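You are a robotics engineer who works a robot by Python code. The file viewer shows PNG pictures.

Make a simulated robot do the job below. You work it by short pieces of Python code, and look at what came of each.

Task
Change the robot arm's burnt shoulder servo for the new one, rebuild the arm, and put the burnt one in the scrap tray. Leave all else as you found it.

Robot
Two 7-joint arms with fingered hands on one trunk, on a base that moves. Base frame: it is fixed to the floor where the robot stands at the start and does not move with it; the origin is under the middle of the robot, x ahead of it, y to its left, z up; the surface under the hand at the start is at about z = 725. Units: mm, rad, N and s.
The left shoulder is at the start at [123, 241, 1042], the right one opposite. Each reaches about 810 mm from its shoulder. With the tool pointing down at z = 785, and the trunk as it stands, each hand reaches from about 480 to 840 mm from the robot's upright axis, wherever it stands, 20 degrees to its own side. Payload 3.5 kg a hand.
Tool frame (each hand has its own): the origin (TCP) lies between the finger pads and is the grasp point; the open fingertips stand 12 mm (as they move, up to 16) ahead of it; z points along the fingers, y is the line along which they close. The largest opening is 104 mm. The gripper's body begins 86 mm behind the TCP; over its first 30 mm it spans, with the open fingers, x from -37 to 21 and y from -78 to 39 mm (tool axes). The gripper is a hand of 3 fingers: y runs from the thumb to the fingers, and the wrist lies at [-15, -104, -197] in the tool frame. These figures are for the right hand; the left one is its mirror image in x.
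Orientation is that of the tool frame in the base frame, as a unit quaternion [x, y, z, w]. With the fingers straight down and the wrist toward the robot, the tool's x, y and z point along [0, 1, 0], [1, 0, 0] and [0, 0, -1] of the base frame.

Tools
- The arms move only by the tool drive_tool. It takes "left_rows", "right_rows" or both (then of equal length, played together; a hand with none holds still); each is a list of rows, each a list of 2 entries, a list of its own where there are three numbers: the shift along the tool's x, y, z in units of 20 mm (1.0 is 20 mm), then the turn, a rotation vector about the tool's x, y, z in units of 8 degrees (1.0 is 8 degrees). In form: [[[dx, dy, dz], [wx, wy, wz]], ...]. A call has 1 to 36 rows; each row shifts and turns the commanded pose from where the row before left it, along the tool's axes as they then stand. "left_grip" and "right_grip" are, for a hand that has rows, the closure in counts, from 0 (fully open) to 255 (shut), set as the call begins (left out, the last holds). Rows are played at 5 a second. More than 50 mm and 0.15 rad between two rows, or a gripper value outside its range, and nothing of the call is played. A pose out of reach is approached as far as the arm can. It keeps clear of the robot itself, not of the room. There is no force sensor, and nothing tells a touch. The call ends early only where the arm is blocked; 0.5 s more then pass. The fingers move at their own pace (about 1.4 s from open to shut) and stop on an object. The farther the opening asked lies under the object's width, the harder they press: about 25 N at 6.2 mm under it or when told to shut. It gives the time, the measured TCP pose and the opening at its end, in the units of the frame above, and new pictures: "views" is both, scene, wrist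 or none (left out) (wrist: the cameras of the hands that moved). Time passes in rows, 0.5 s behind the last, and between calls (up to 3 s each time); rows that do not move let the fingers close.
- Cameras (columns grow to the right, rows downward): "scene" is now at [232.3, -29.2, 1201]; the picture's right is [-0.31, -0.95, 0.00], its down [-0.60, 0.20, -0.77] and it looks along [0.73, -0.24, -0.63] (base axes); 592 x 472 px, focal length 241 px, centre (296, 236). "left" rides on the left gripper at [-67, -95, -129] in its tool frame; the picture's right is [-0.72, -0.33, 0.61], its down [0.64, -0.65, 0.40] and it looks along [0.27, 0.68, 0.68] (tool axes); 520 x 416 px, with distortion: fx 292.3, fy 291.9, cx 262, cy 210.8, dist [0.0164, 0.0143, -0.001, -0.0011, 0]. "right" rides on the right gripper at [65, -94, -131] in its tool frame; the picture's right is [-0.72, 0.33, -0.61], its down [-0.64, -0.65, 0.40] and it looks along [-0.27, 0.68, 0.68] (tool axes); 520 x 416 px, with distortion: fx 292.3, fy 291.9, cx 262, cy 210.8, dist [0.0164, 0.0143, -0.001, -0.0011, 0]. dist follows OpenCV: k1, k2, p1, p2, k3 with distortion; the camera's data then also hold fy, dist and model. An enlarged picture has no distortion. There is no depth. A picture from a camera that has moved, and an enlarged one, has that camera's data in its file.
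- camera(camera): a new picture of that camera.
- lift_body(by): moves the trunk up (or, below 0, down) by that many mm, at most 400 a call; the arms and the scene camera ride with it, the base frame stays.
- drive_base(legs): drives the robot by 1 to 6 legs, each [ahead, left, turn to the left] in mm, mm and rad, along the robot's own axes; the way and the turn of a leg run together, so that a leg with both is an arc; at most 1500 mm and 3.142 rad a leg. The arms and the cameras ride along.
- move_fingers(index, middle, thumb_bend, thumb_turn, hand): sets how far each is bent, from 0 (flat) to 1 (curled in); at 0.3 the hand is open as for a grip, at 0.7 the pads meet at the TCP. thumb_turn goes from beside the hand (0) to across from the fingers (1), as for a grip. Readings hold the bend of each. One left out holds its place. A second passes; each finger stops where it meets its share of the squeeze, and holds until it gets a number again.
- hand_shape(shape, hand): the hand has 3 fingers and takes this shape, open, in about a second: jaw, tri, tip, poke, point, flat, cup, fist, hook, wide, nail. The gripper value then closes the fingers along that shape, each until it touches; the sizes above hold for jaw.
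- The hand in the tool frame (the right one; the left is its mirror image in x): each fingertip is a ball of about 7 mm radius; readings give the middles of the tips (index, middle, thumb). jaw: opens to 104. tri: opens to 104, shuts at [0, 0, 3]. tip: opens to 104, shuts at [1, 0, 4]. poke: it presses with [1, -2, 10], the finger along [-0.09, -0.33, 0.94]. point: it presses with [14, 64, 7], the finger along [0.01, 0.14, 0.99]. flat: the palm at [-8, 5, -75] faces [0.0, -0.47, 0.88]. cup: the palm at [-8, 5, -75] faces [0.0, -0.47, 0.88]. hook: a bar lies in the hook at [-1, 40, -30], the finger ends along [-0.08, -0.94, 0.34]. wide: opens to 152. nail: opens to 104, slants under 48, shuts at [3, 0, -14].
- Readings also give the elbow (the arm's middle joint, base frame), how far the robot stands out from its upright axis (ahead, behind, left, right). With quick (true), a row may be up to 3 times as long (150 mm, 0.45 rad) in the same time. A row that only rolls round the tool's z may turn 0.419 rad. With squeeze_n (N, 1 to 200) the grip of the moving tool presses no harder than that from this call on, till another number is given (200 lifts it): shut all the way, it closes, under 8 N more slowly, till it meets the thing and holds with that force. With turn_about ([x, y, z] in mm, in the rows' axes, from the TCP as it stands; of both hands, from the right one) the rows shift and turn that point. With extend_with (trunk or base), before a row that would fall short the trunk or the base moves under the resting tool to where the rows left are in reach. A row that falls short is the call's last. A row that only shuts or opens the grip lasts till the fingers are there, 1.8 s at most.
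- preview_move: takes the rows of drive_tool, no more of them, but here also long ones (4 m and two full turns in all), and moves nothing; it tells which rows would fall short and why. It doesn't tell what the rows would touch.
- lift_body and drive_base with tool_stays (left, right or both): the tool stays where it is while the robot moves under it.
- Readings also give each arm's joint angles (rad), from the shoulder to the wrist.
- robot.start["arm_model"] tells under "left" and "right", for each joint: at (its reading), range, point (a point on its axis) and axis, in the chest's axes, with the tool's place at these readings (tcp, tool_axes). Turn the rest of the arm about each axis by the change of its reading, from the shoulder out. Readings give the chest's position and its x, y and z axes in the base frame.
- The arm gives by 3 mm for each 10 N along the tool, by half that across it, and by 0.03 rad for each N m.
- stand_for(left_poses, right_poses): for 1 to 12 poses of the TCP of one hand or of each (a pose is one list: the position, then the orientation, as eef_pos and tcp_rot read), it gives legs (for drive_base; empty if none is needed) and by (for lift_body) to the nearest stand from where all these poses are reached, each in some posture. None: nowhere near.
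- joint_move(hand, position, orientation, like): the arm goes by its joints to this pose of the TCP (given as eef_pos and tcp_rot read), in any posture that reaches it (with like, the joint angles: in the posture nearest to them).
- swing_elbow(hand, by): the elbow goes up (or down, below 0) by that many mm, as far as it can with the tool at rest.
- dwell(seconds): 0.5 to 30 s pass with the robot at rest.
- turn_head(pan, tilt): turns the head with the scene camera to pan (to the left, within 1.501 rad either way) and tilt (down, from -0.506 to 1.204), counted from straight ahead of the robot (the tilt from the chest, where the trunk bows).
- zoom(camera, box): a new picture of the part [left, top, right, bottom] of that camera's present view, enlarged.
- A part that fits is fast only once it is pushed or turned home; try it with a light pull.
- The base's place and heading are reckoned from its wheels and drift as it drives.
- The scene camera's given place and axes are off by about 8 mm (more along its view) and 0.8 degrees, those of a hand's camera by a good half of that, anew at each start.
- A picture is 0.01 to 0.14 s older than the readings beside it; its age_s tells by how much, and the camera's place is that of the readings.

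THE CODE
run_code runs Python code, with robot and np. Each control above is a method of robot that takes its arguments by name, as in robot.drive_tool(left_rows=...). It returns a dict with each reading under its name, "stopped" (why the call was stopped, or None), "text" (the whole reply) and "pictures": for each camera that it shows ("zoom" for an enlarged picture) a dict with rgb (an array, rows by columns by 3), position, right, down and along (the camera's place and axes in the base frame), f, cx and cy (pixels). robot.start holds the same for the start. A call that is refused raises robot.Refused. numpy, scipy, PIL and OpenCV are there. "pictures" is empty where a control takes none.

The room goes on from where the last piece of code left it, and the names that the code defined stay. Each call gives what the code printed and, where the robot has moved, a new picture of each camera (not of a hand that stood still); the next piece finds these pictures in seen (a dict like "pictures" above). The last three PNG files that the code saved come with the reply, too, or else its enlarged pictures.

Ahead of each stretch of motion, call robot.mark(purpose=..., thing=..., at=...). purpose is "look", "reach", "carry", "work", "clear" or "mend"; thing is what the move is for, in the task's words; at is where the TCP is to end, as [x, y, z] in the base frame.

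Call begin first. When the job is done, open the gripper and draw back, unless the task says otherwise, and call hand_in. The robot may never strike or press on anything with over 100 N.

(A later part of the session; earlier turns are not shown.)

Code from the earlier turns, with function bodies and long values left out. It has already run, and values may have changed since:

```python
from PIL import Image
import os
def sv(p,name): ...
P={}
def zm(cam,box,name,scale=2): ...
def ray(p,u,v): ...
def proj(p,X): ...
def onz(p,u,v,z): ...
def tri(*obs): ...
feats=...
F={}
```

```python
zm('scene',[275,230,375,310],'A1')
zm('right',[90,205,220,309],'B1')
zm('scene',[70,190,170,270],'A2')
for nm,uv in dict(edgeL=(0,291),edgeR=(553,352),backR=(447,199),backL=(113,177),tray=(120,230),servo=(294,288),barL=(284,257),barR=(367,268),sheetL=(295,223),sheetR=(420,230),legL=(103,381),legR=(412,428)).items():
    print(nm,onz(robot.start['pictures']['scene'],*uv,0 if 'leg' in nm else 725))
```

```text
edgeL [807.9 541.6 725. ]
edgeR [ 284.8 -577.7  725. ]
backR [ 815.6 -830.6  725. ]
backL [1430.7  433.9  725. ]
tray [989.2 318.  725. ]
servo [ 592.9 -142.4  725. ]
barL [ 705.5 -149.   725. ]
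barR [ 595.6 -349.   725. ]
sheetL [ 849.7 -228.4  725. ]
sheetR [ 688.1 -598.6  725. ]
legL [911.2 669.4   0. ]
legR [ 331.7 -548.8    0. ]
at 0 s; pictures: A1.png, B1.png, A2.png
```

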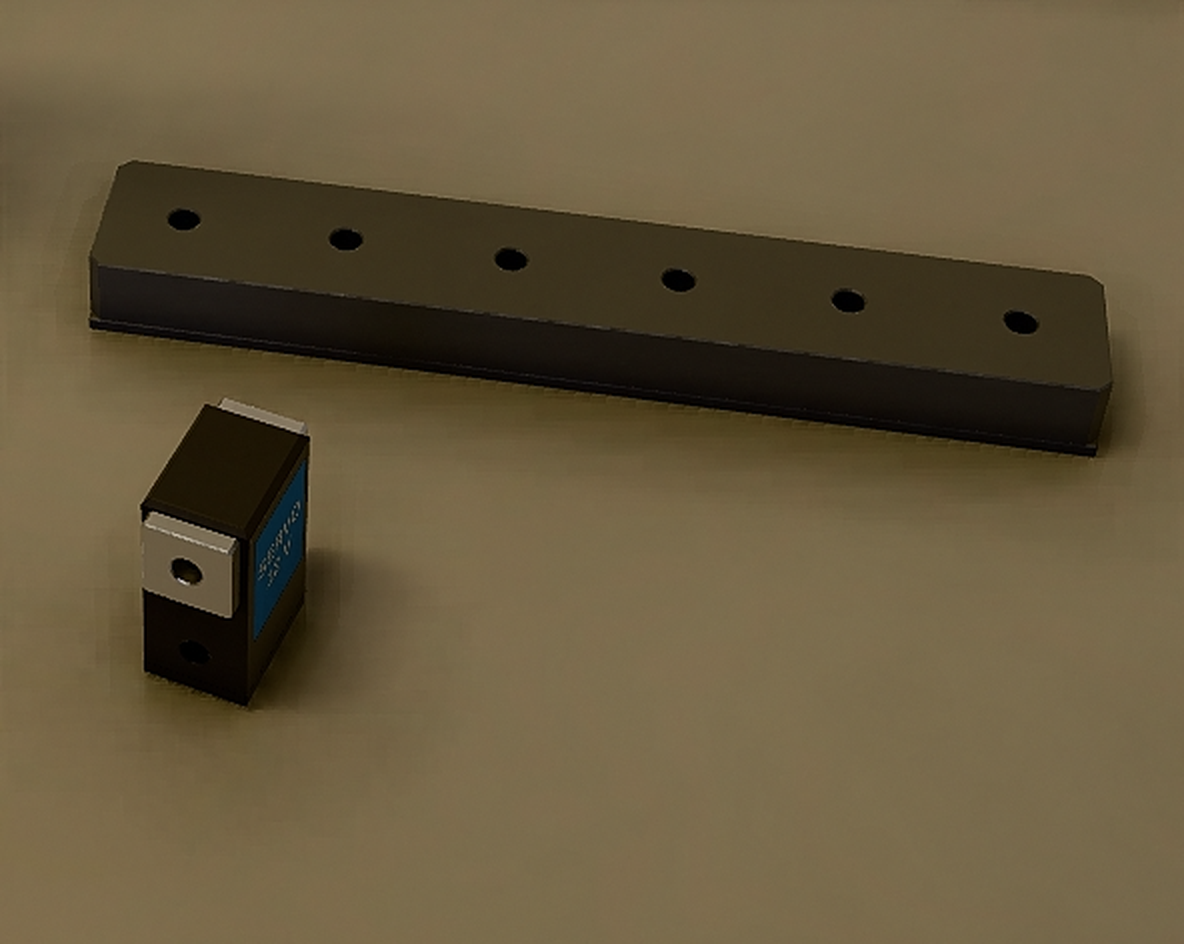

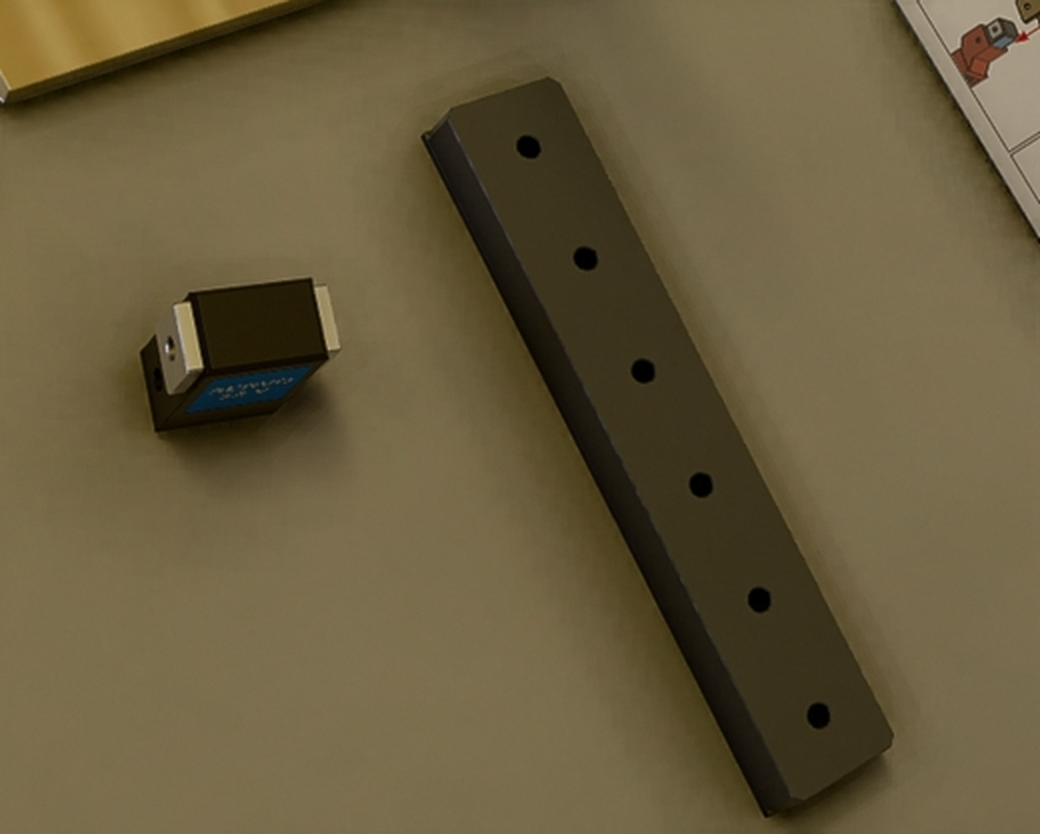

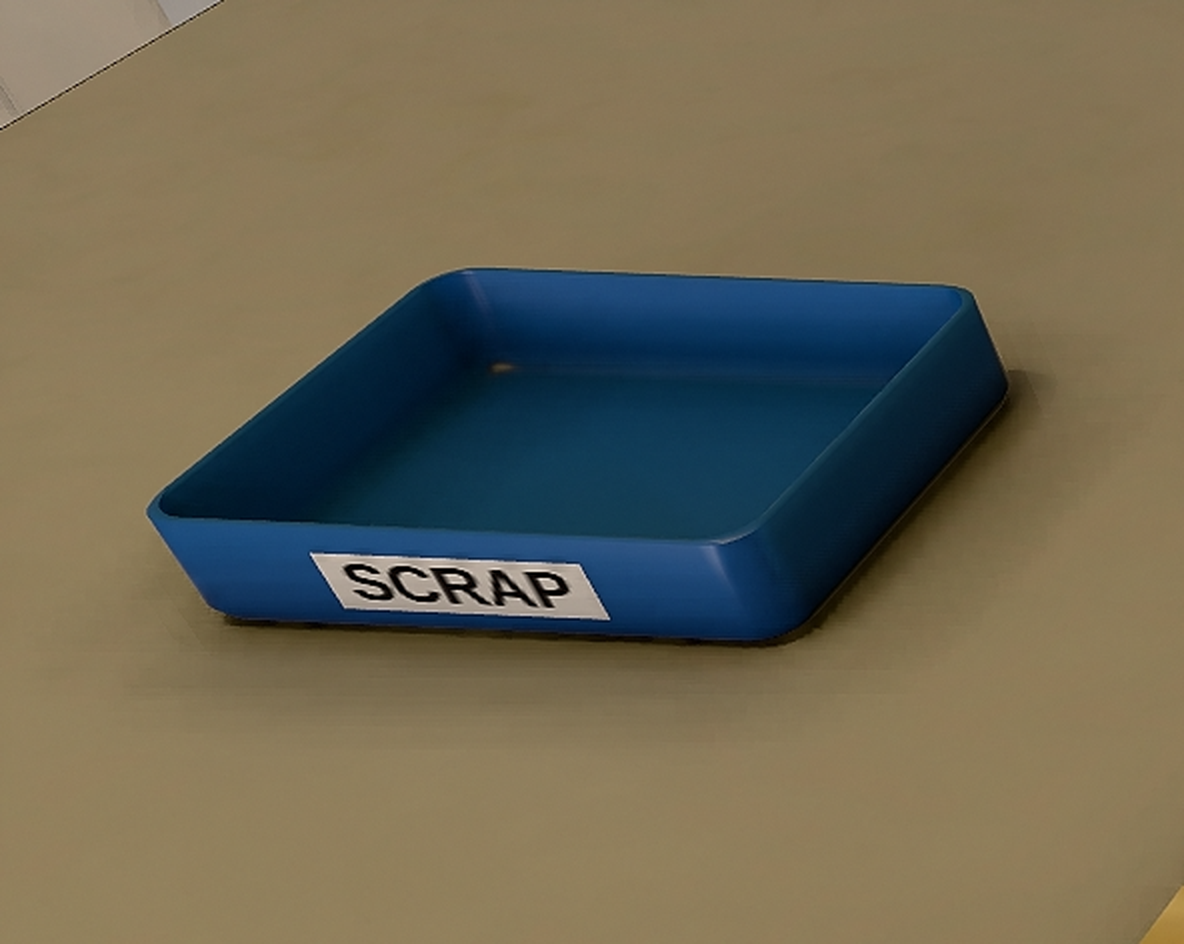

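```python
zm('right',[5,0,115,88],'B2')
zm('left',[245,160,335,232],'C2')
zm('scene',[165,108,255,180],'A3')
```

```text
at 0 s; pictures: B2.png, C2.png, A3.png
```

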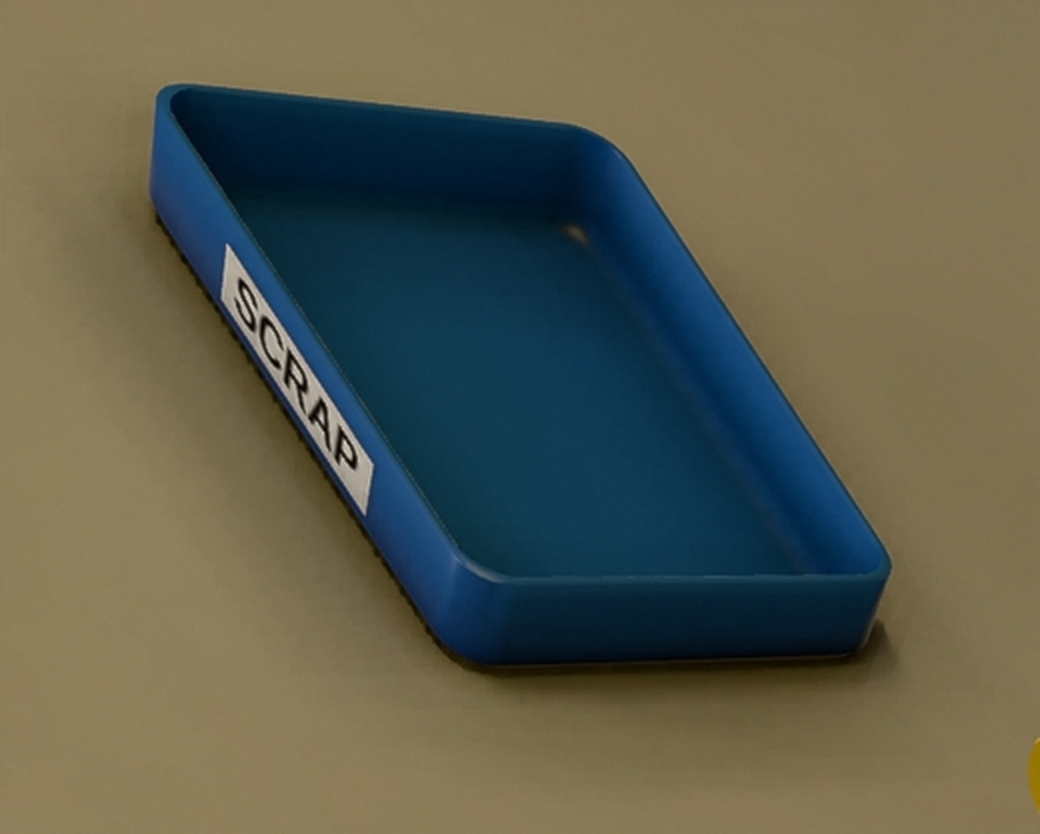

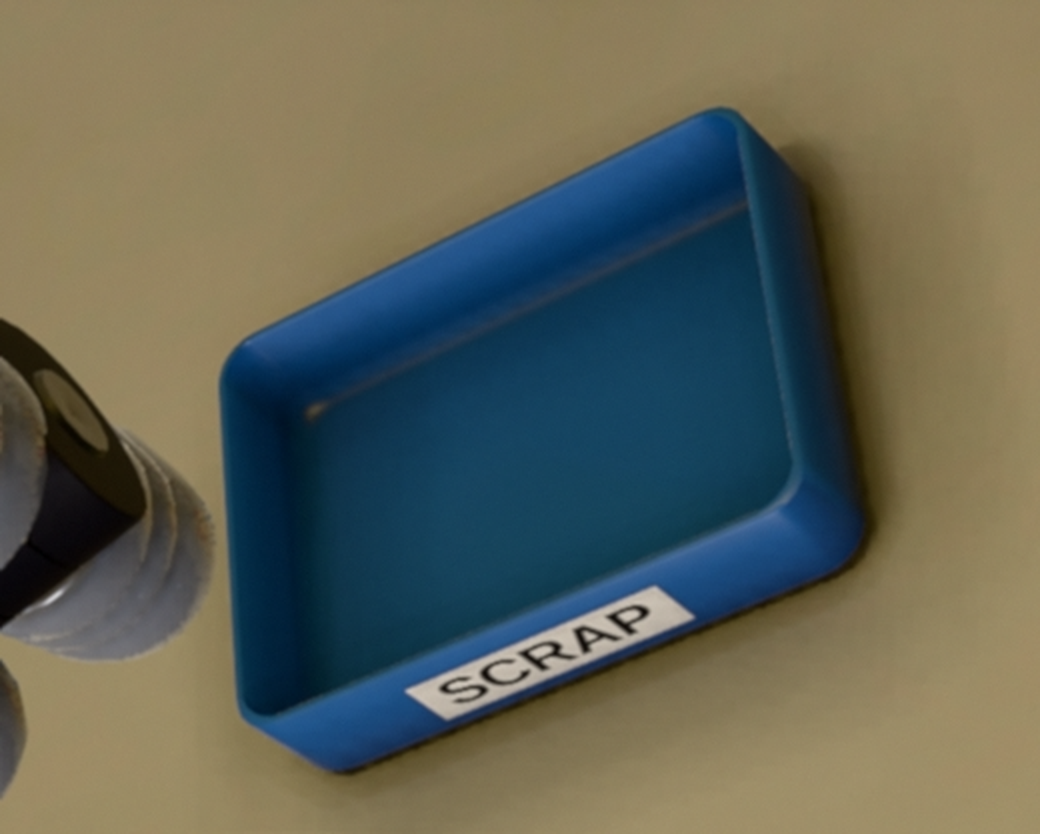

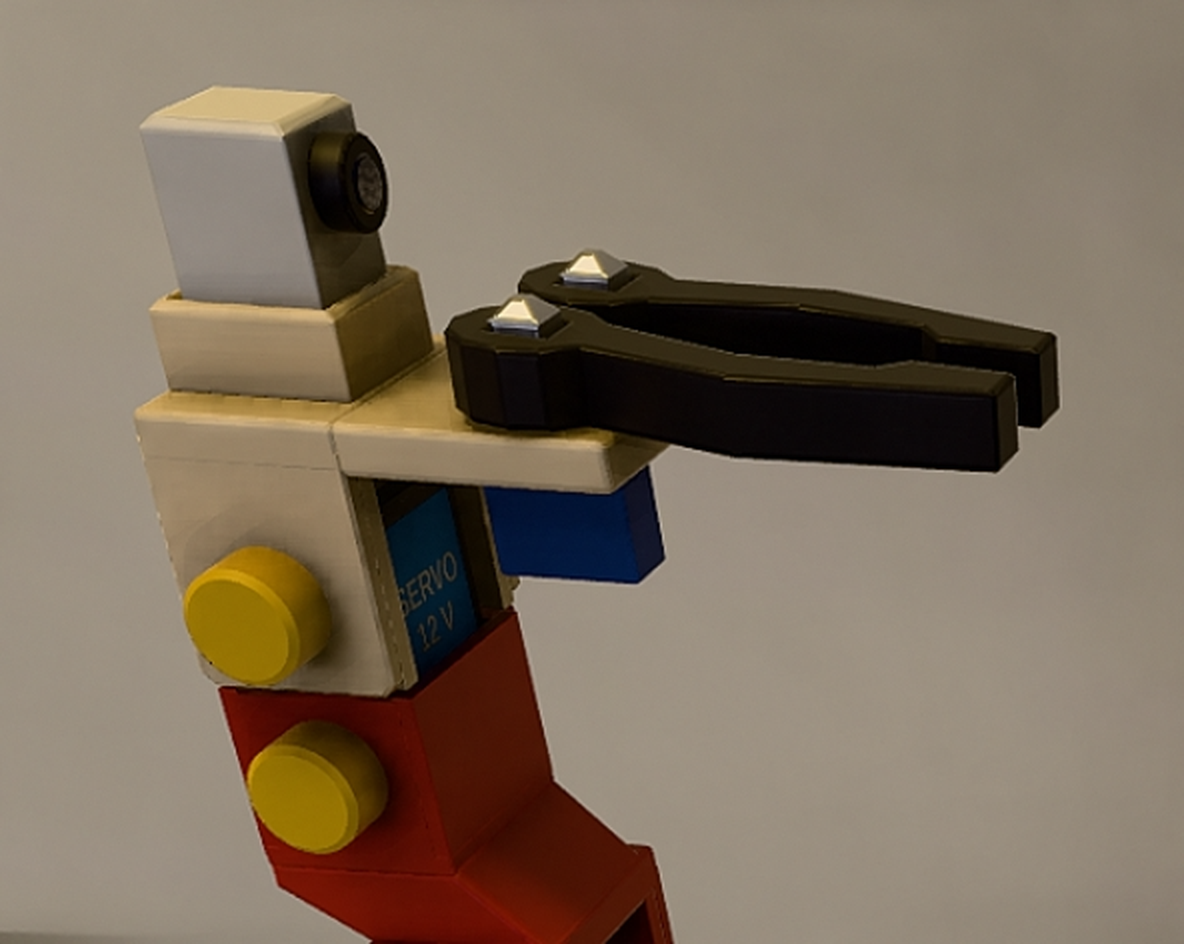

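```python
zm('right',[100,35,210,123],'B3')
zm('left',[355,0,505,120],'C3')
zm('right',[190,135,330,247],'B4')
```

```text
at 0 s; pictures: B3.png, C3.png, B4.png
```

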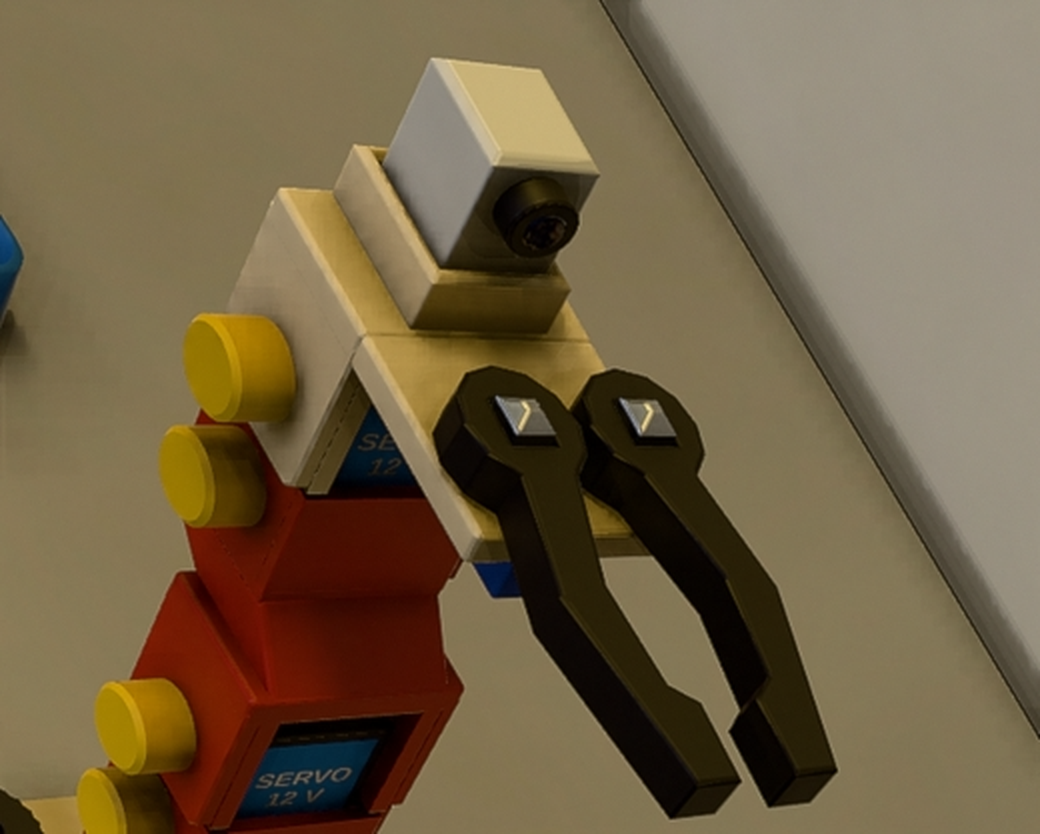

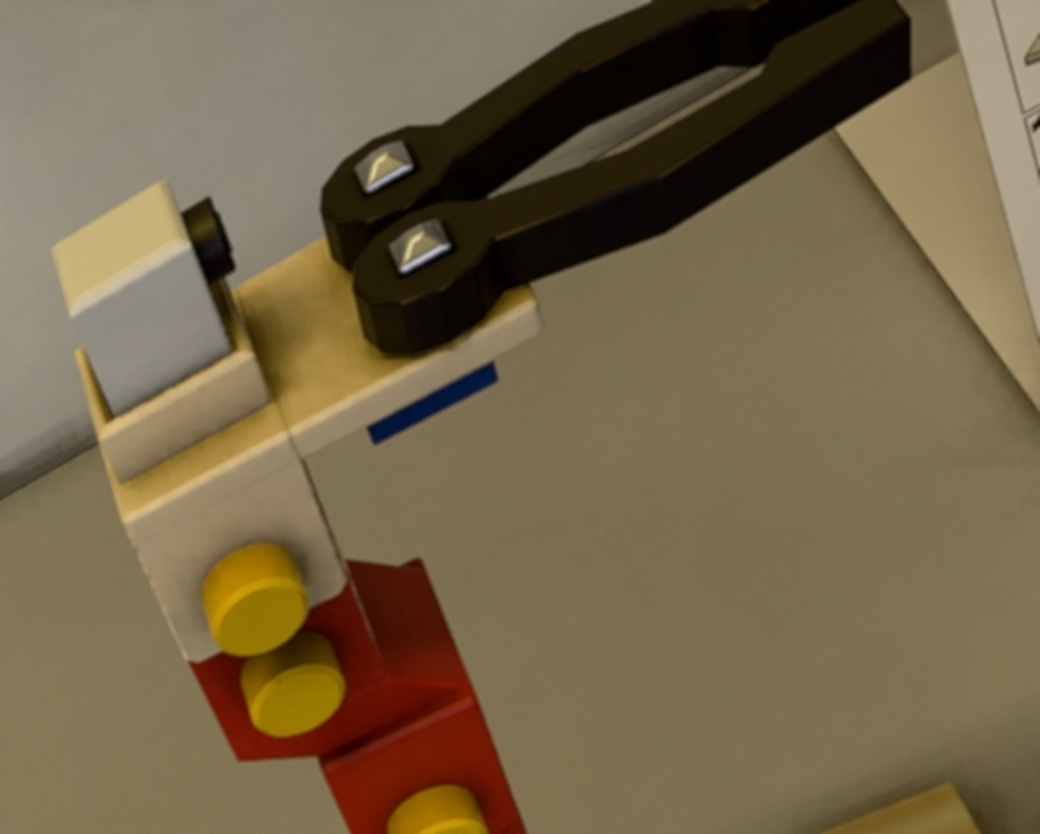

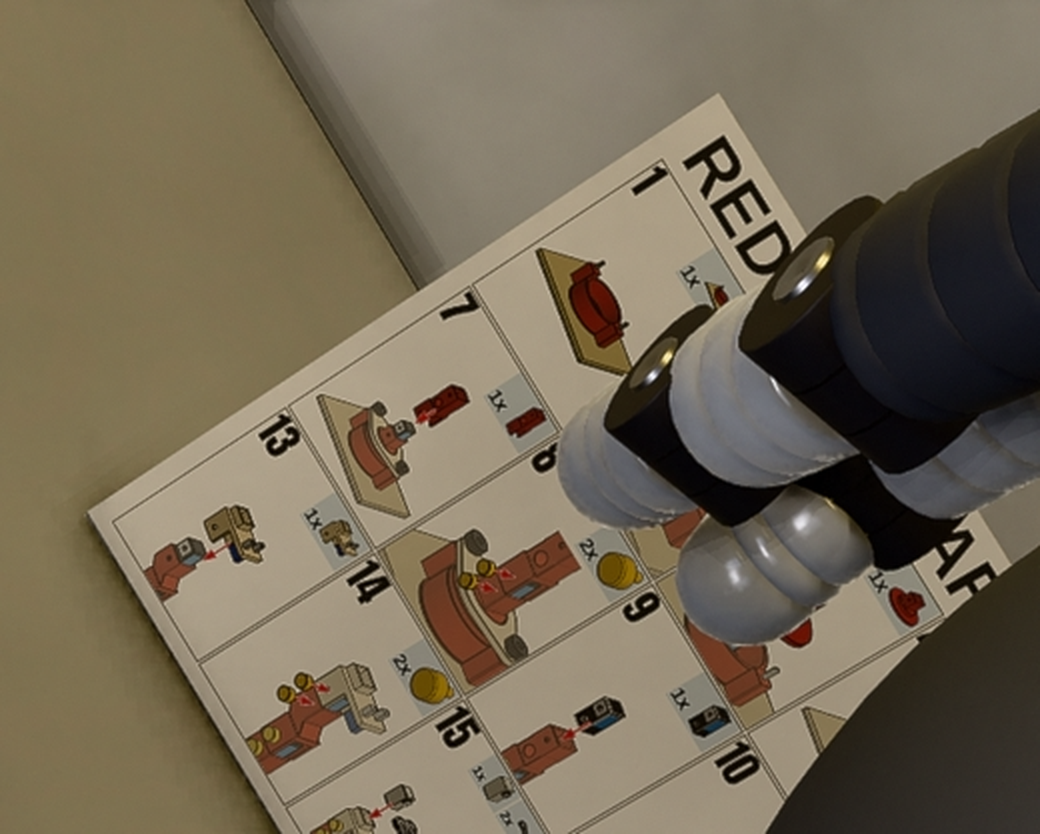

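```python
from scipy.spatial.transform import Rotation as Rot
from scipy.optimize import least_squares
for k in P: P[k]['cam']={'A':'scene','B':'right','C':'left'}.get(k[0],'scene')
CAL={c:np.zeros(6) for c in ('scene','right','left')}
def campose(p,cal=None):
    cal=CAL if cal is None else cal
    R=np.array([p['right'],p['down'],p['along']],float).T
    U,_,Vt=np.linalg.svd(R); R=U@Vt
    c=cal[p['cam']]
    return np.array(p['position'],float)+R@c[:3], R@Rot.from_rotvec(c[3:]).as_matrix()
def pix2n(p,u,v):
    s=p.get('scale',1); u=(u+0.5)/s-0.5; v=(v+0.5)/s-0.5
    if p.get('dist') is not None:
        import cv2
        K=np.array([[p['f'],0,p['cx']],[0,p.get('fy',p['f']),p['cy']],[0,0,1]])
        return cv2.undistortPoints(np.array([[[u,v]]],float),K,np.array(p['dist'],float))[0,0]
    return np.array([(u-p['cx'])/p['f'],(v-p['cy'])/p.get('fy',p['f'])])
def ray(p,u,v):
    if isinstance(p,str): p=P[p]
    o,R=campose(p); d=R@np.r_[pix2n(p,u,v),1]; return o,d/np.linalg.norm(d)
def proj(p,X,cal=None):
    if isinstance(p,str): p=P[p]
    s=p.get('scale',1); o,R=campose(p,cal)
    d=(np.array(X,float)-o)@R; x=d[...,0]/d[...,2]; y=d[...,1]/d[...,2]
    if p.get('dist') is not None:
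        k1,k2,p1,p2,k3=p['dist']; r2=x*x+y*y; k=1+k1*r2+k2*r2**2+k3*r2**3
        x,y=x*k+2*p1*x*y+p2*(r2+2*x*x), y*k+p1*(r2+2*y*y)+2*p2*x*y
    u=p['cx']+p['f']*x; v=p['cy']+p.get('fy',p['f'])*y
    return np.stack([(u+0.5)*s-0.5,(v+0.5)*s-0.5],-1)
feats['pin4'].append(('B3',118,726))
feats.update({
'pin5':[('A3',298,801),('B3',186,476),('C3',297,701)],
'pin6':[('A3',237,626),('B3',210,367),('C3',261,618)],
'pegF':[('A3',522,296),('B3',528,411),('C3',419,236)],
'pegB':[('A3',592,251),('B3',651,413),('C3',382,158)],
'labTL':[('A2',311,553),('B2',226,243),('C2',405,689)],
'labTR':[('A2',581,564),('B2',374,463),('C2',656,586)],
'labBR':[('A2',610,620),('B2',365,516),('C2',695,617)],
'labBL':[('A2',345,608),('B2',221,298),('C2',446,720)],
'h1':[('A1',184,219),('B1',528,146)],
'h2':[('A1',346,239),('B1',585,258)],
'h3':[('A1',511,259),('B1',643,371)],
'h4':[('A1',678,280),('B1',701,485)],
'h5':[('A1',848,300),('B1',759,600)],
'h6':[('A1',1021,322),('B1',818,715)],
'svHole':[('A1',187,571),('B1',170,348)],
'svFRb':[('A1',249,706),('B1',157,432)],
'svFLb':[('A1',145,671),('B1',140,352)],
'svBRt':[('A1',309,435),('B1',328,358)],
'svBLt':[('A1',207,404),('B1',312,279)],
})
feats['svBLt']=[('A1',207,404),('B1',312,279)]
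def cons0(X):
    r=[]
    r+=[(X['svFRb'][2]-725)/2,(X['svFLb'][2]-X['svFRb'][2])/0.5]
    for k in ('boardFR','boardBR'): r.append((X[k][2]-X['boardFL'][2])/0.3)
    r.append((X['knobL'][2]-X['knobR'][2])/0.5)
    for i in range(2,7): r.append((X['h%d'%i][2]-X['h1'][2])/0.3)
    r+=list((X['pin3']-X['pin1'])[:2]/1.0)+list((X['pin4']-X['pin2'])[:2]/1.0)
    a=X['boardFL']-X['boardFR'];b=X['boardBR']-X['boardFR']
    r.append(a@b/np.linalg.norm(a)/0.3)
    r.append((X['labTL'][2]-X['labTR'][2])/0.3)
    return r
def BA(feats,cons,verbose=True,sig=1.5):
    names=list(feats); cams=('scene','right','left')
    x0=np.r_[np.concatenate([CAL[c] for c in cams]),np.concatenate([tri(*feats[n])[0] for n in names])]
    def un(x):
        return {c:x[6*i:6*i+6] for i,c in enumerate(cams)},{n:x[18+3*i:21+3*i] for i,n in enumerate(names)}
    def f(x):
        cal,X=un(x); r=[]
        for c in cams:
            s=1 if c=='scene' else 0.55
            r+=list(cal[c][:3]/(np.array([4,4,7])*s))+list(cal[c][3:]/(0.009*s))
        for n in names:
            for p,u,v in feats[n]: r+=list((proj(p,X[n],cal)-[u,v])/sig)
        r+=cons(X); return np.array(r)
    s=least_squares(f,x0,loss='soft_l1',x_scale='jac'); cal,X=un(s.x)
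    if verbose:
        for c in cams: print(c,cal[c][:3],np.degrees(cal[c][3:]).round(2).tolist())
        for n in names: print(n,X[n],[round(float(np.linalg.norm(proj(p,X[n],cal)-[u,v])),1) for p,u,v in feats[n]])
        print('cons',np.array(cons(X)))
    return cal,X
cal,F=BA(feats,cons0); CAL.update(cal)
```

```text
scene [ 1.3 -4.   5. ] [0.99, 0.29, -0.44]
right [-5.   7.  -0.3] [-0.1, -0.15, -0.2]
left [-3.7 -1.6 -0.3] [0.15, 0.07, -0.21]
boardFL [753.  150.6 738.6] [0.8, 0.1, 1.5]
boardFR [652.5 -64.7 738.6] [2.1, 1.4]
boardBR [ 814.1 -140.1  738.5] [2.5, 0.9, 0.6]
knobL [811.2  64.5 810.6] [0.6, 1.1, 0.6]
knobR [755.7 -54.6 810.6] [0.1, 1.3, 0.9]
pin1 [755.2  18.4 813.2] [0.7, 0.6, 0.1]
pin2 [750.9  19.8 842.5] [0.8, 0.5, 0.4]
pin3 [755.4  18.1 912.4] [1.0, 0.4, 1.4]
pin4 [750.8  19.7 942.4] [1.1, 1.5, 1.6]
pin5 [761.3  30.8 998. ] [2.2, 0.6, 2.2]
pin6 [ 756.8   32.  1027.6] [0.9, 0.6, 0.8]
pegF [ 757.9  -18.4 1070.6] [1.1, 1.0, 0.8]
pegB [ 781.8  -29.3 1070.3] [1.4, 1.5, 1.0]
labTL [955.2 355.5 748.3] [0.7, 1.6, 1.5]
labTR [929.8 290.  748.4] [0.6, 1.5, 0.7]
labBR [929.7 290.2 730.3] [1.1, 0.5, 0.7]
labBL [955.9 356.2 729.5] [1.0, 1.1, 0.9]
h1 [ 734.5 -182.3  744.5] [0.2, 0.3]
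h2 [ 715.7 -217.5  744.5] [0.1, 0.1]
h3 [ 697.  -252.8  744.5] [0.3, 0.5]
h4 [ 678.2 -287.9  744.5] [0.7, 0.9]
h5 [ 659.5 -323.1  744.5] [0.8, 1.2]
h6 [ 640.7 -358.2  744.5] [0.3, 0.3]
svHole [ 607.8 -144.1  766.6] [0.4, 0.5]
svFRb [ 603.6 -156.2  724.9] [0.5, 0.8]
svFLb [ 619.2 -138.1  724.9] [0.1, 0.1]
svBRt [ 626.5 -176.5  777.2] [0.3, 0.3]
svBLt [ 642.6 -159.5  776. ] [0.4, 0.6]
cons [-0.1 -0.   0.  -0.2  0.  -0.  -0.  -0.1  0.1  0.   0.2 -0.3 -0.2 -0.1
  0.1 -0.1]
at 0 s; pictures: none, as the robot has not moved
```

```python
def Rz(a): return Rot.from_rotvec([0,0,a]).as_matrix()
TC=(F['knobL']+F['knobR'])/2; TC[2]=0
a=F['boardFL']-F['boardFR']; TH=-np.arctan2(a[0],a[1]); print(TC,np.degrees(TH))
def toT(X): return (np.array(X,float)-TC)@Rz(TH)
def toB(x): return np.array(x,float)@Rz(TH).T+TC
for n in F: print(n,toT(F[n]))
def onplane(p,u,v,ax,val):
    o,d=ray(p,u,v); o=toT(o); d=d@Rz(TH); return o+d*(val-o[ax])/d[ax]
print('sock FR top',toT(tri(('A0',587,319),('B0',580,338))[0]),'bot',toT(tri(('A0',603,408),('B0',557,388))[0]))
print('sock BR top',toT(tri(('A0',638,235),('B0',708,319))[0]),'bot',toT(tri(('A0',655,318),('B0',684,366))[0]))
print('cheek TL',toT(tri(('A0',426,183),('B0',553,168),('C0',333,265))[0]),'TR',toT(tri(('A0',546,189),('B0',607,257),('C0',463,215))[0]))
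print('crank',toT(tri(('A3',455,875),('B3',260,600))[0]),toT(tri(('A3',553,782),('B3',438,594))[0]),toT(tri(('A3',413,700),('B3',305,498))[0]),toT(tri(('A3',280,885),('C3',238,759))[0]))
print('cheek2',toT(tri(('B3',178,573),('C3',323,766))[0]),toT(tri(('B3',250,708),('C3',472,702))[0]))
print('jaw tip',toT(tri(('A3',998,470),('B3',672,817))[0]))
for uv in [(0,291),(553,352),(447,199),(113,177),(295,223),(420,230)]:
    p=robot.start['pictures']['scene'];p['cam']='scene';print(uv,toT(onz(p,*uv,725)))
print('sheet top',toT(tri((dict(robot.start['pictures']['scene']),300,129),('B4',719,94))[0]))
AM=robot.start['arm_model']
def fk(side,q,full=False):
    m=AM[side]; R=np.eye(3); t=np.zeros(3); pts=[];axs=[]
    for i in range(7):
        p=np.array(m['point'][i]); ax=np.array(m['axis'][i]); ax=ax/np.linalg.norm(ax)
        pts.append(R@p+t); axs.append(R@ax)
        Ri=Rot.from_rotvec(ax*(q[i]-m['at'][i])).as_matrix()
        t=R@(p-Ri@p)+t; R=R@Ri
    T=np.array(m['tool_axes']).T; U,_,Vt=np.linalg.svd(T); T=U@Vt
    if full: return R@np.array(m['tcp'])+t,R@T,np.array(pts),np.array(axs)
    return R@np.array(m['tcp'])+t,R@T
CP=np.array(robot.start['chest position']); CR=np.array(robot.start['chest axes']).T
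for s in ('left','right'):
    p,R,pts,axs=fk(s,robot.start[s+'_joint angles'],True); print(CR@p+CP,(CR@R).round(2).tolist(),CR@pts[3]+CP, np.linalg.norm(pts[3]-pts[1]),np.linalg.norm(pts[5]-pts[3]))
```

```text
[783.4   4.9   0. ] -25.015980066748853
boardFL [-89.2 119.2 738.6]
boardFR [ -89.2 -118.5  738.6]
boardBR [  89.1 -118.4  738.5]
knobL [ -0.   65.7 810.6]
knobR [  0.  -65.7 810.6]
pin1 [-31.3   0.3 813.2]
pin2 [-35.7  -0.2 842.5]
pin3 [-31.    0.1 912.4]
pin4 [-35.9  -0.4 942.4]
pin5 [-30.9  14.1 998. ]
pin6 [ -35.6   13.3 1027.6]
pegF [ -13.2  -32.  1070.6]
pegB [  13.1  -31.7 1070.3]
labTL [  7.4 390.3 748.3]
labTR [ 12.1 320.2 748.4]
labBR [ 11.9 320.4 730.3]
labBL [  7.8 391.3 729.5]
h1 [  34.9 -190.4  744.5]
h2 [  32.7 -230.2  744.5]
h3 [  30.7 -270.1  744.5]
h4 [  28.5 -309.9  744.5]
h5 [  26.4 -349.6  744.5]
h6 [  24.2 -389.4  744.5]
svHole [ -96.1 -209.3  766.6]
svFRb [ -94.8 -222.1  724.9]
svFLb [ -88.3 -199.1  724.9]
svBRt [ -65.5 -230.8  777.2]
svBLt [ -58.1 -208.5  776. ]
sock FR top [-20.3 -16.4 827.3] bot [-18.1 -14.2 795.3]
sock BR top [ 22.  -14.7 823.6] bot [ 24.1 -13.5 793.3]
cheek TL [-23.6  15.2 868.8] TR [-23.1 -15.  869. ]
crank [-18.   -1.1 980.7] [ 21.4  -1.2 980.4] [ -18.9   -1.9 1010.6] [-17.4  30.  976.8]
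cheek2 [-23.2  15.  969.4] [-22.9 -15.1 967.4]
jaw tip [ -13.8 -101.1 1049.2]
(0, 291) [-190.4  492.9  725. ]
(553, 352) [-184.7 -751.   725. ]
(447, 199) [ 434.6 -766.6  725. ]
(113, 177) [438.1 678.9 725. ]
(295, 223) [ 189.4 -184.7  725. ]
(420, 230) [ 204.6 -600.3  725. ]
sheet top [ 353.  -180.2  986.1]
[ 520.8  221.9 1212.7] [[0.0, 1.0, -0.0], [1.0, -0.0, 0.0], [0.0, -0.0, -1.0]] [ 328.3  397.5 1198.5] 302.9562493679654 279.9219512641646
[ 436.  -217.7 1297.9] [[-0.0, 1.0, -0.0], [1.0, 0.0, -0.0], [-0.0, -0.0, -1.0]] [ 248.3 -385.6 1276.3] 302.979227510056 279.90364380723764
at 0 s; pictures: none, as the robot has not moved
```

```python
def frame(z,y):
    z=np.array(z,float);z/=np.linalg.norm(z);y=np.array(y,float);y-=z*(y@z);y/=np.linalg.norm(y)
    return np.array([np.cross(y,z),y,z]).T
def ik(side,p,R,q0,it=60,null=0.0):
    rg=np.array(AM[side]['range']); q=np.array(q0,float)
    for k in range(it):
        pp,RR,pts,axs=fk(side,q,True)
        e=np.r_[(p-pp)/200,Rot.from_matrix(R@RR.T).as_rotvec()]
        J=np.r_[np.cross(axs,pp-pts).T/200,axs.T]
        Ji=J.T@np.linalg.inv(J@J.T+1e-3*np.eye(6))
        dq=Ji@e
        if null and k<it-8:
            g=-(((q-rg.mean(1))/(0.5*np.ptp(rg,axis=1)))**7)
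            dq+=null*(np.eye(7)-Ji@J)@g
        n=np.abs(dq).max()
        if n>0.3: dq*=0.3/n
        q=np.clip(q+dq,rg[:,0],rg[:,1])
        if n<1e-4: break
    return q,np.linalg.norm(e[:3])*200+np.linalg.norm(e[3:])*200
def margin(side,q):
    rg=np.array(AM[side]['range']); return np.minimum(q-rg[:,0],rg[:,1]-q)
def dn(yaw): return frame([0,0,-1],[np.cos(np.radians(yaw)),np.sin(np.radians(yaw)),0])
RPIN=frame([1,0,0],[0,-1,0])
keyR={'pin2':([-36,0,845],RPIN),'pin1back':([-85,0,816],RPIN),'rack':([33,-230,757],dn(0)),'rackup':([33,-190,830],dn(0)),'sock':([0,0,843],dn(90)),'sockup':([0,0,910],dn(90)),'new':([-77,-215,768],dn(73))}
keyL={'side':([0,7,978],frame([0,-1,0],[1,0,0])),'sideaway':([0,220,1030],frame([0,-1,0],[1,0,0])),'front':([0,0,897],frame([1,0,0],[0,1,0])),'tray':([60,355,775],dn(0)),'burnt':([-130,-140,768],dn(-45))}
rng=np.random.default_rng(0)
def tochest(st,p,R):
    Rb=Rz(np.radians(st[2])); pb=(np.array(p,float)-[st[0],st[1],0])@Rb
    return (pb-CP)@CR, CR.T@Rb.T@R
def best(side,st,p,R,n=6):
    pc,Rc=tochest(st,p,R); rg=np.array(AM[side]['range']); out=[]
    for i in range(n):
        q0=np.array([1.0,0.5,-0.5,1.2,0,0,0])+rng.normal(size=7)*np.array([.3,.2,.5,.2,1,1,1.5])
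        q,e=ik(side,pc,Rc,np.clip(q0,rg[:,0],rg[:,1]),null=0.5)
        if e<1: out.append((margin(side,q).min(),q))
    if not out: return None
    return max(out,key=lambda t:t[0])
import time;t0=time.time()
for st in [(-560,0,0),(-520,60,0),(-540,120,-15),(-500,220,-25),(-470,300,-35)]:
    print('stand',st)
    for side,keys in (('right',keyR),('left',keyL)):
        for k,(p,R) in keys.items():
            b=best(side,st,p,R)
            print('  ',side,k,None if b is None else (round(b[0],2),b[1].round(2).tolist()))
print(time.time()-t0)
```

```text
stand (-560, 0, 0)
   right pin2 (np.float64(0.12), [0.49, -0.28, -1.02, 1.56, -1.59, -1.69, 2.81])
   right pin1back (np.float64(0.12), [0.33, -0.26, -1.08, 1.58, -1.69, -1.71, 2.88])
   right rack (np.float64(0.58), [1.16, 0.83, -0.96, 1.93, 0.65, -1.36, 0.92])
   right rackup (np.float64(0.54), [1.93, 0.83, -1.71, 1.97, -2.18, 1.23, -1.87])
   right sock (np.float64(0.7), [1.58, 0.34, -1.14, 1.44, 1.59, -1.3, -0.57])
   right sockup (np.float64(0.67), [1.76, 0.34, -1.19, 1.42, 1.74, -1.33, -0.53])
   right new (np.float64(0.51), [1.63, 1.16, -1.55, 2.0, 1.74, -0.86, -0.58])
   left side (np.float64(0.44), [1.96, 0.83, -1.97, 2.07, -0.86, -0.45, -2.33])
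   left sideaway (np.float64(0.59), [0.68, 0.74, 0.09, 1.93, 1.79, -0.94, 0.92])
   left front (np.float64(0.09), [0.65, -0.31, -0.98, 1.58, 1.65, 1.7, -0.46])
   left tray (np.float64(0.78), [1.43, 1.12, -1.24, 1.73, 0.98, -1.02, 0.7])
   left burnt (np.float64(0.43), [1.56, 0.03, -1.57, 1.87, 0.71, -1.33, 1.09])
stand (-520, 60, 0)
   right pin2 (np.float64(0.26), [0.28, -0.14, -0.99, 1.87, -1.68, -1.6, 2.74])
   right pin1back (np.float64(0.25), [0.05, -0.15, -0.98, 1.87, 1.29, 1.52, -0.27])
   right rack (np.float64(0.44), [1.54, 1.17, -1.5, 2.08, -2.37, 1.08, -2.04])
   right rackup (np.float64(0.37), [1.54, 1.06, -1.24, 2.15, 0.9, -1.37, 1.07])
   right sock (np.float64(0.78), [1.68, 0.62, -1.33, 1.73, 1.76, -1.16, -0.54])
   right sockup (np.float64(0.69), [1.74, 0.59, -1.19, 1.7, 1.8, -1.32, -0.47])
   right new (np.float64(0.43), [1.43, 1.39, -1.37, 2.08, 1.83, -0.9, -0.77])
   left side (np.float64(0.33), [2.07, 0.62, -2.1, 2.18, -0.63, -0.74, -2.47])
   left sideaway (np.float64(0.32), [0.65, 1.09, -0.22, 2.19, 1.82, -0.45, 1.08])
   left front None
   left tray (np.float64(0.54), [0.98, 0.96, -0.69, 1.98, 0.74, -1.35, 0.74])
   left burnt (np.float64(0.21), [1.51, -0.19, -1.57, 1.74, 0.65, -1.41, 1.14])
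stand (-540, 120, -15)
   right pin2 (np.float64(0.25), [0.41, -0.15, -1.05, 1.77, 1.65, 1.46, -0.39])
   right pin1back (np.float64(0.3), [0.22, -0.1, -1.06, 1.82, 1.5, 1.41, -0.31])
   right rack (np.float64(0.85), [1.64, 0.77, -1.55, 1.66, 0.95, -0.96, 0.8])
   right rackup (np.float64(0.77), [1.96, 0.7, -1.76, 1.74, -2.03, 1.01, -2.19])
   right sock (np.float64(0.67), [1.91, 0.26, -1.66, 1.27, -0.98, 1.1, 2.17])
   right sockup (np.float64(0.59), [1.8, 0.22, -1.24, 1.24, 1.88, -1.41, -0.82])
   right new (np.float64(0.86), [1.7, 0.94, -1.6, 1.65, -1.13, 1.02, 2.13])
   left side (np.float64(0.22), [2.09, 0.82, -2.15, 2.29, -0.52, -0.88, -2.6])
   left sideaway (np.float64(0.15), [0.98, 1.77, -0.9, 2.36, -1.65, -0.24, -1.52])
   left front None
   left tray (np.float64(0.36), [0.73, 1.31, -0.57, 2.15, 0.77, -1.25, 1.04])
   left burnt (np.float64(0.36), [1.56, -0.04, -1.56, 1.74, 0.66, -1.44, 1.26])
stand (-500, 220, -25)
   right pin2 (np.float64(0.4), [0.33, 0.0, -1.0, 1.97, 1.76, 1.25, -0.45])
   right pin1back (np.float64(0.47), [0.13, 0.07, -0.98, 2.03, 1.6, 1.18, -0.34])
   right rack (np.float64(1.06), [1.52, 0.68, -1.33, 1.46, 1.08, -0.95, 0.38])
   right rackup (np.float64(0.93), [1.83, 0.68, -1.57, 1.59, 1.21, -0.99, 0.58])
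   right sock (np.float64(0.65), [1.84, 0.25, -1.54, 1.21, -1.02, 1.28, 2.01])
   right sockup (np.float64(0.51), [1.83, 0.22, -1.27, 1.18, 1.98, -1.49, -1.01])
   right new (np.float64(0.77), [1.66, 0.81, -1.5, 1.36, -1.07, 1.24, 1.85])
   left side (np.float64(0.14), [2.14, 0.63, -2.21, 2.38, -0.35, -1.27, -2.63])
   left sideaway None
   left front None
   left tray (np.float64(0.07), [0.76, 1.45, -0.73, 2.44, -2.48, 1.39, -1.67])
   left burnt (np.float64(0.23), [1.61, -0.17, -1.59, 1.53, 0.69, -1.45, 1.39])
stand (-470, 300, -35)
   right pin2 (np.float64(0.48), [0.37, 0.1, -0.96, 2.03, 1.94, 1.09, -0.48])
   right pin1back (np.float64(0.41), [0.16, 0.17, -0.91, 2.1, 1.79, 0.99, -0.38])
   right rack (np.float64(0.88), [1.67, 0.48, -1.51, 1.09, 1.43, -0.81, 0.01])
   right rackup (np.float64(0.9), [1.74, 0.5, -1.42, 1.29, 1.32, -1.0, 0.2])
   right sock (np.float64(0.51), [1.87, 0.11, -1.59, 0.96, -0.92, 1.42, 1.76])
   right sockup (np.float64(0.49), [2.0, 0.09, -1.59, 0.92, -0.83, 1.5, 1.8])
   right new (np.float64(0.57), [1.72, 0.51, -1.57, 0.87, -0.97, 1.43, 1.53])
   left side (np.float64(0.13), [2.16, 0.52, -2.21, 2.38, -0.21, -1.52, -2.62])
   left sideaway None
   left front None
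   left tray None
   left burnt (np.float64(0.18), [1.64, -0.22, -1.59, 1.34, 0.71, -1.45, 1.44])
10.309716939926147
at 0 s; pictures: none, as the robot has not moved
```

```python
from scipy.spatial.transform import Slerp
def follow(side,st,q,poses,null=0.3,n=12,verbose=True):
    pc,Rc=fk(side,q); worst=9; out=[]
    for nm,(p,R) in poses:
        p1,R1=tochest(st,p,R); sl=Slerp([0,1],Rot.from_matrix([Rc,R1])); em=0; mm=9; m6=9
        for t in np.linspace(0,1,n+1)[1:]:
            q,e=ik(side,pc+(p1-pc)*t,sl(t).as_matrix(),q,it=14,null=null); em=max(em,e); mm=min(mm,margin(side,q).min()); m6=min(m6,abs(q[5]))
        pc,Rc=p1,R1
        el=fk(side,q,True)[2][3]; el=Rz(np.radians(st[2]))@(CR@el+CP)+[st[0],st[1],0]
        if verbose: print('   ',side,nm,'err %.1f marg %.2f q6min %.2f'%(em,mm,m6),q.round(2).tolist(),el)
    return q
for st in [(-650,60,0),(-640,120,-10),(-610,180,-18)]:
    print(st)
    pc,Rc=tochest(st,[-110,0,845],RPIN)
    q,e=ik('right',pc,Rc,[0.41,-0.15,-1.05,1.77,-1.49,-1.46,2.75],null=0.3)
    follow('right',st,q,[(k,keyR[k]) for k in ['pin2','pin1back','rackup','rack','sockup','sock','new']])
    ql=np.array(robot.start['left_joint angles'])
    follow('left',st,ql,[('pre',([-100,60,950],RPIN)),('grasp',([0,0,908],RPIN)),('up',([0,0,960],RPIN)),('away',([20,220,960],RPIN)),('grasp',([0,0,908],RPIN)),('back',([-100,40,920],RPIN)),('burnt',([-130,-130,768],dn(-60))),('tray',keyL['tray'])])
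```

```text
(-650, 60, 0)
    right pin2 err 0.0 marg 0.17 q6min 1.51 [0.63, -0.2, -0.82, 1.51, -1.43, -1.51, 2.83] [-414.1 -101.6  773.1]
    right pin1back err 0.0 marg 0.12 q6min 1.52 [0.47, -0.16, -0.87, 1.59, -1.53, -1.54, 2.88] [-456.9 -109.8  756.5]
    right rackup err 0.0 marg 0.32 q6min 1.20 [1.29, 0.58, -0.69, 1.53, 0.67, -1.48, 0.54] [-296.5 -331.3  918.5]
    right rack err 0.0 marg 0.56 q6min 1.18 [1.27, 0.74, -0.92, 1.47, 0.77, -1.18, 0.59] [-321.5 -367.4  923.6]
    right sockup err 0.0 marg 0.50 q6min 1.16 [1.79, 0.22, -1.08, 0.85, 1.73, -1.51, -0.96] [-228.3 -222.1 1034.9]
    right sock err 0.0 marg 0.52 q6min 1.38 [1.7, 0.26, -1.18, 0.89, 1.77, -1.38, -1.01] [-232.  -231.  1004.8]
    right new err 0.0 marg 0.65 q6min 1.19 [1.35, 0.97, -1.07, 1.5, 1.78, -1.19, -0.91] [-355.7 -415.9  960.8]
    left pre err 0.0 marg 0.06 q6min 1.18 [1.84, 0.55, -1.86, 2.34, -0.32, -1.18, 0.22] [-257.1  434.5 1026.7]
    left grasp err 0.0 marg 0.21 q6min 0.80 [1.45, 0.35, -1.5, 1.82, -0.37, -0.8, -0.03] [-258.6  377.5  928. ]
    left up err 0.0 marg 0.64 q6min 0.80 [1.48, 0.35, -1.37, 1.87, -0.17, -0.83, -0.22] [-253.7  376.2  939.3]
    left away err 0.0 marg 0.48 q6min 0.33 [1.38, 0.99, -1.22, 2.02, -0.07, -0.33, -0.19] [-357.5  538.3  965. ]
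    left grasp err 0.0 marg 0.49 q6min 0.38 [1.26, 0.32, -1.27, 1.82, -0.31, -0.73, -0.3] [-280.5  368.5  882. ]
    left back err 0.0 marg 0.25 q6min 0.75 [1.11, 0.47, -1.27, 2.27, -0.34, -0.98, -0.41] [-316.4  412.6  857.3]
    left burnt err 0.0 marg 0.23 q6min 1.09 [1.35, -0.17, -1.19, 1.31, 0.79, -1.21, 0.25] [-267.4  223.9  908.8]
    left tray err 0.0 marg 0.36 q6min 1.12 [1.42, 0.72, -1.06, 1.32, 0.88, -1.12, 0.56] [-301.3  479.2  951.4]
(-640, 120, -10)
    right pin2 err 0.0 marg 0.17 q6min 1.40 [0.63, -0.19, -0.87, 1.52, -1.38, -1.4, 2.83] [-436.8  -79.1  772.8]
    right pin1back err 0.0 marg 0.13 q6min 1.41 [0.47, -0.14, -0.92, 1.62, -1.47, -1.42, 2.87] [-482.8  -85.4  754.7]
    right rackup err 0.0 marg 0.34 q6min 1.10 [1.44, 0.46, -0.87, 1.31, 0.78, -1.33, 0.43] [-322.9 -296.9  945.2]
    right rack err 0.0 marg 0.70 q6min 1.09 [1.39, 0.54, -1.0, 1.21, 0.85, -1.09, 0.38] [-341.8 -314.6  932.1]
    right sockup err 0.0 marg 0.29 q6min 1.10 [1.9, -0.09, -1.08, 0.32, 1.74, -1.6, -1.29] [-260.1 -136.8 1067.8]
    right sock err 0.1 marg 0.32 q6min 1.48 [1.77, -0.03, -1.16, 0.45, 1.78, -1.48, -1.3] [-259.9 -154.5 1026.1]
    right new err 0.0 marg 0.48 q6min 1.31 [1.45, 0.73, -1.11, 1.22, 1.79, -1.31, -1.1] [-370.3 -357.2  958.3]
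    left pre err 0.0 marg 0.03 q6min 1.46 [1.9, 0.51, -1.94, 2.41, -0.27, -1.46, 0.26] [-184.5  408.8 1041.8]
    left grasp err 0.1 marg 0.14 q6min 1.00 [1.43, 0.42, -1.49, 1.91, -0.38, -1.0, -0.05] [-204.   384.3  923.7]
    left up err 0.0 marg 0.55 q6min 1.00 [1.43, 0.4, -1.33, 1.97, -0.22, -1.02, -0.24] [-201.5  380.3  927.9]
    left away err 0.0 marg 0.29 q6min 0.55 [1.25, 1.14, -1.12, 2.23, -0.17, -0.55, -0.1] [-305.7  573.   967.5]
    left grasp err 0.0 marg 0.29 q6min 0.60 [1.22, 0.38, -1.26, 1.91, -0.38, -0.92, -0.28] [-228.8  378.6  876.2]
    left back err 0.0 marg 0.19 q6min 0.94 [1.04, 0.45, -1.24, 2.32, -0.45, -1.18, -0.44] [-263.   406.   841.3]
    left burnt err 0.0 marg 0.23 q6min 1.27 [1.28, -0.13, -1.09, 1.37, 0.64, -1.3, 0.34] [-238.6  228.8  891.2]
    left tray err 0.0 marg 0.40 q6min 1.21 [1.29, 0.96, -0.99, 1.62, 0.81, -1.21, 0.79] [-269.6  534.9  950.4]
(-610, 180, -18)
    right pin2 err 0.0 marg 0.22 q6min 1.27 [0.55, -0.16, -0.88, 1.63, -1.36, -1.27, 2.78] [-458.1  -48.4  762.8]
    right pin1back err 0.0 marg 0.17 q6min 1.27 [0.39, -0.09, -0.91, 1.73, -1.45, -1.27, 2.83] [-507.9  -52.4  747.5]
    right rackup err 0.0 marg 0.38 q6min 1.00 [1.53, 0.41, -0.99, 1.2, 0.91, -1.23, 0.32] [-337.3 -265.5  963.5]
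    right rack err 0.0 marg 0.79 q6min 1.02 [1.46, 0.45, -1.06, 1.06, 0.96, -1.02, 0.22] [-350.  -271.3  943.3]
    right sockup err 5.8 marg 0.05 q6min 1.04 [1.96, -0.24, -1.09, 0.09, 1.77, -1.66, -1.49] [-268.4  -81.2 1082.9]
    right sock err 5.0 marg 0.07 q6min 1.56 [1.82, -0.2, -1.13, 0.2, 1.77, -1.56, -1.5] [-265.8  -95.8 1041.4]
    right new err 0.0 marg 0.37 q6min 1.40 [1.52, 0.59, -1.15, 1.01, 1.83, -1.4, -1.27] [-372.5 -303.9  964.8]
    left pre err 0.1 marg 0.02 q6min 1.65 [2.08, 0.3, -2.09, 2.45, -0.12, -1.79, 0.46] [-122.3  342.9 1091.2]
    left grasp err 0.1 marg 0.10 q6min 1.20 [1.38, 0.4, -1.46, 1.98, -0.41, -1.2, -0.1] [-147.5  379.6  910.3]
    left up err 0.0 marg 0.48 q6min 1.20 [1.34, 0.37, -1.26, 2.04, -0.29, -1.21, -0.32] [-150.2  371.2  904.6]
    left away err 0.0 marg 0.08 q6min 0.81 [1.09, 1.2, -1.02, 2.43, -0.23, -0.81, -0.11] [-236.   597.8  961.8]
    left grasp err 0.0 marg 0.09 q6min 0.87 [1.13, 0.35, -1.2, 1.98, -0.45, -1.09, -0.35] [-182.   375.5  855. ]
    left back err 0.0 marg 0.17 q6min 1.12 [0.88, 0.32, -1.17, 2.34, -0.6, -1.31, -0.58] [-234.6  383.2  803.1]
    left burnt err 0.0 marg 0.22 q6min 1.37 [1.24, -0.13, -1.04, 1.4, 0.51, -1.37, 0.44] [-204.   232.7  881.2]
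    left tray err 0.0 marg 0.40 q6min 1.26 [1.22, 1.16, -1.02, 1.91, 0.77, -1.26, 1.07] [-220.7  587.4  969.8]
at 0 s; pictures: none, as the robot has not moved
```

```python
from PIL import ImageDraw
ST={'r':robot.start}
def upd(r): ST['r']=r; return r
def tool(side,r=None):
    r=ST['r'] if r is None else r
    return np.array(r[side+'_eef_pos'],float),Rot.from_quat(r[side+'_tcp_rot']).as_matrix()
def zm(cam,box,name,scale=2):
    r=robot.zoom(camera=cam,box=[float(b) for b in box]); p=r['pictures']['zoom']
    im=Image.fromarray(p['rgb'])
    if scale!=1: im=im.resize((int(im.width*scale),int(im.height*scale)),Image.LANCZOS)
    im.save(name+'.png'); p['scale']=scale; p['cam']=cam; p['im']=im
    rr=r if 'right_eef_pos' in r else ST['r']
    p['r']={k:v for k,v in rr.items() if k not in('pictures','text')}
    P[name]=p
    return p
def tipsov(name,side,out):
    p=P[name]; im=p['im'].copy(); d=ImageDraw.Draw(im); t,R=tool(side,p['r']); o,Rc=campose(p)
    for tp in p['r'][side+'_fingertips']:
        X=t+R@np.array(tp); c=proj(p,X); n=(X-o)/np.linalg.norm(X-o); a=np.cross(n,[0,0,1.]);a/=np.linalg.norm(a);b=np.cross(n,a)
        pts=[tuple(proj(p,X+7*(np.cos(w)*a+np.sin(w)*b))) for w in np.linspace(0,2*np.pi,40)]
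        d.line(pts,fill=(0,255,0),width=1); print(tp,c)
    im.save(out)
r=robot.zoom(camera='right',box=[150,170,350,416]); print(r.keys())
zm('right',[150,170,350,416],'Bt'); tipsov('Bt','right','o1.png')
zm('left',[170,170,370,416],'Ct'); tipsov('Ct','left','o2.png')
os.remove('Bt.png');os.remove('Ct.png')
```

```text
dict_keys(['stopped', 'text', '1.71 times; it has an f, cx and cy of its own', 'pictures'])
[6.0, 57.9, 2.8] [624.1  78.3]
[-11.6, 58.6, 4.1] [678.2 132.8]
[0.2, -59.2, 2.3] [401.9 652.8]
[-6.2, 57.7, 2.8] [449.9 112.2]
[11.2, 58.9, 3.8] [394.  162.7]
[0.4, -58.6, 2.6] [673.4 704.7]
at 0 s; pictures: o1.png, o2.png
```

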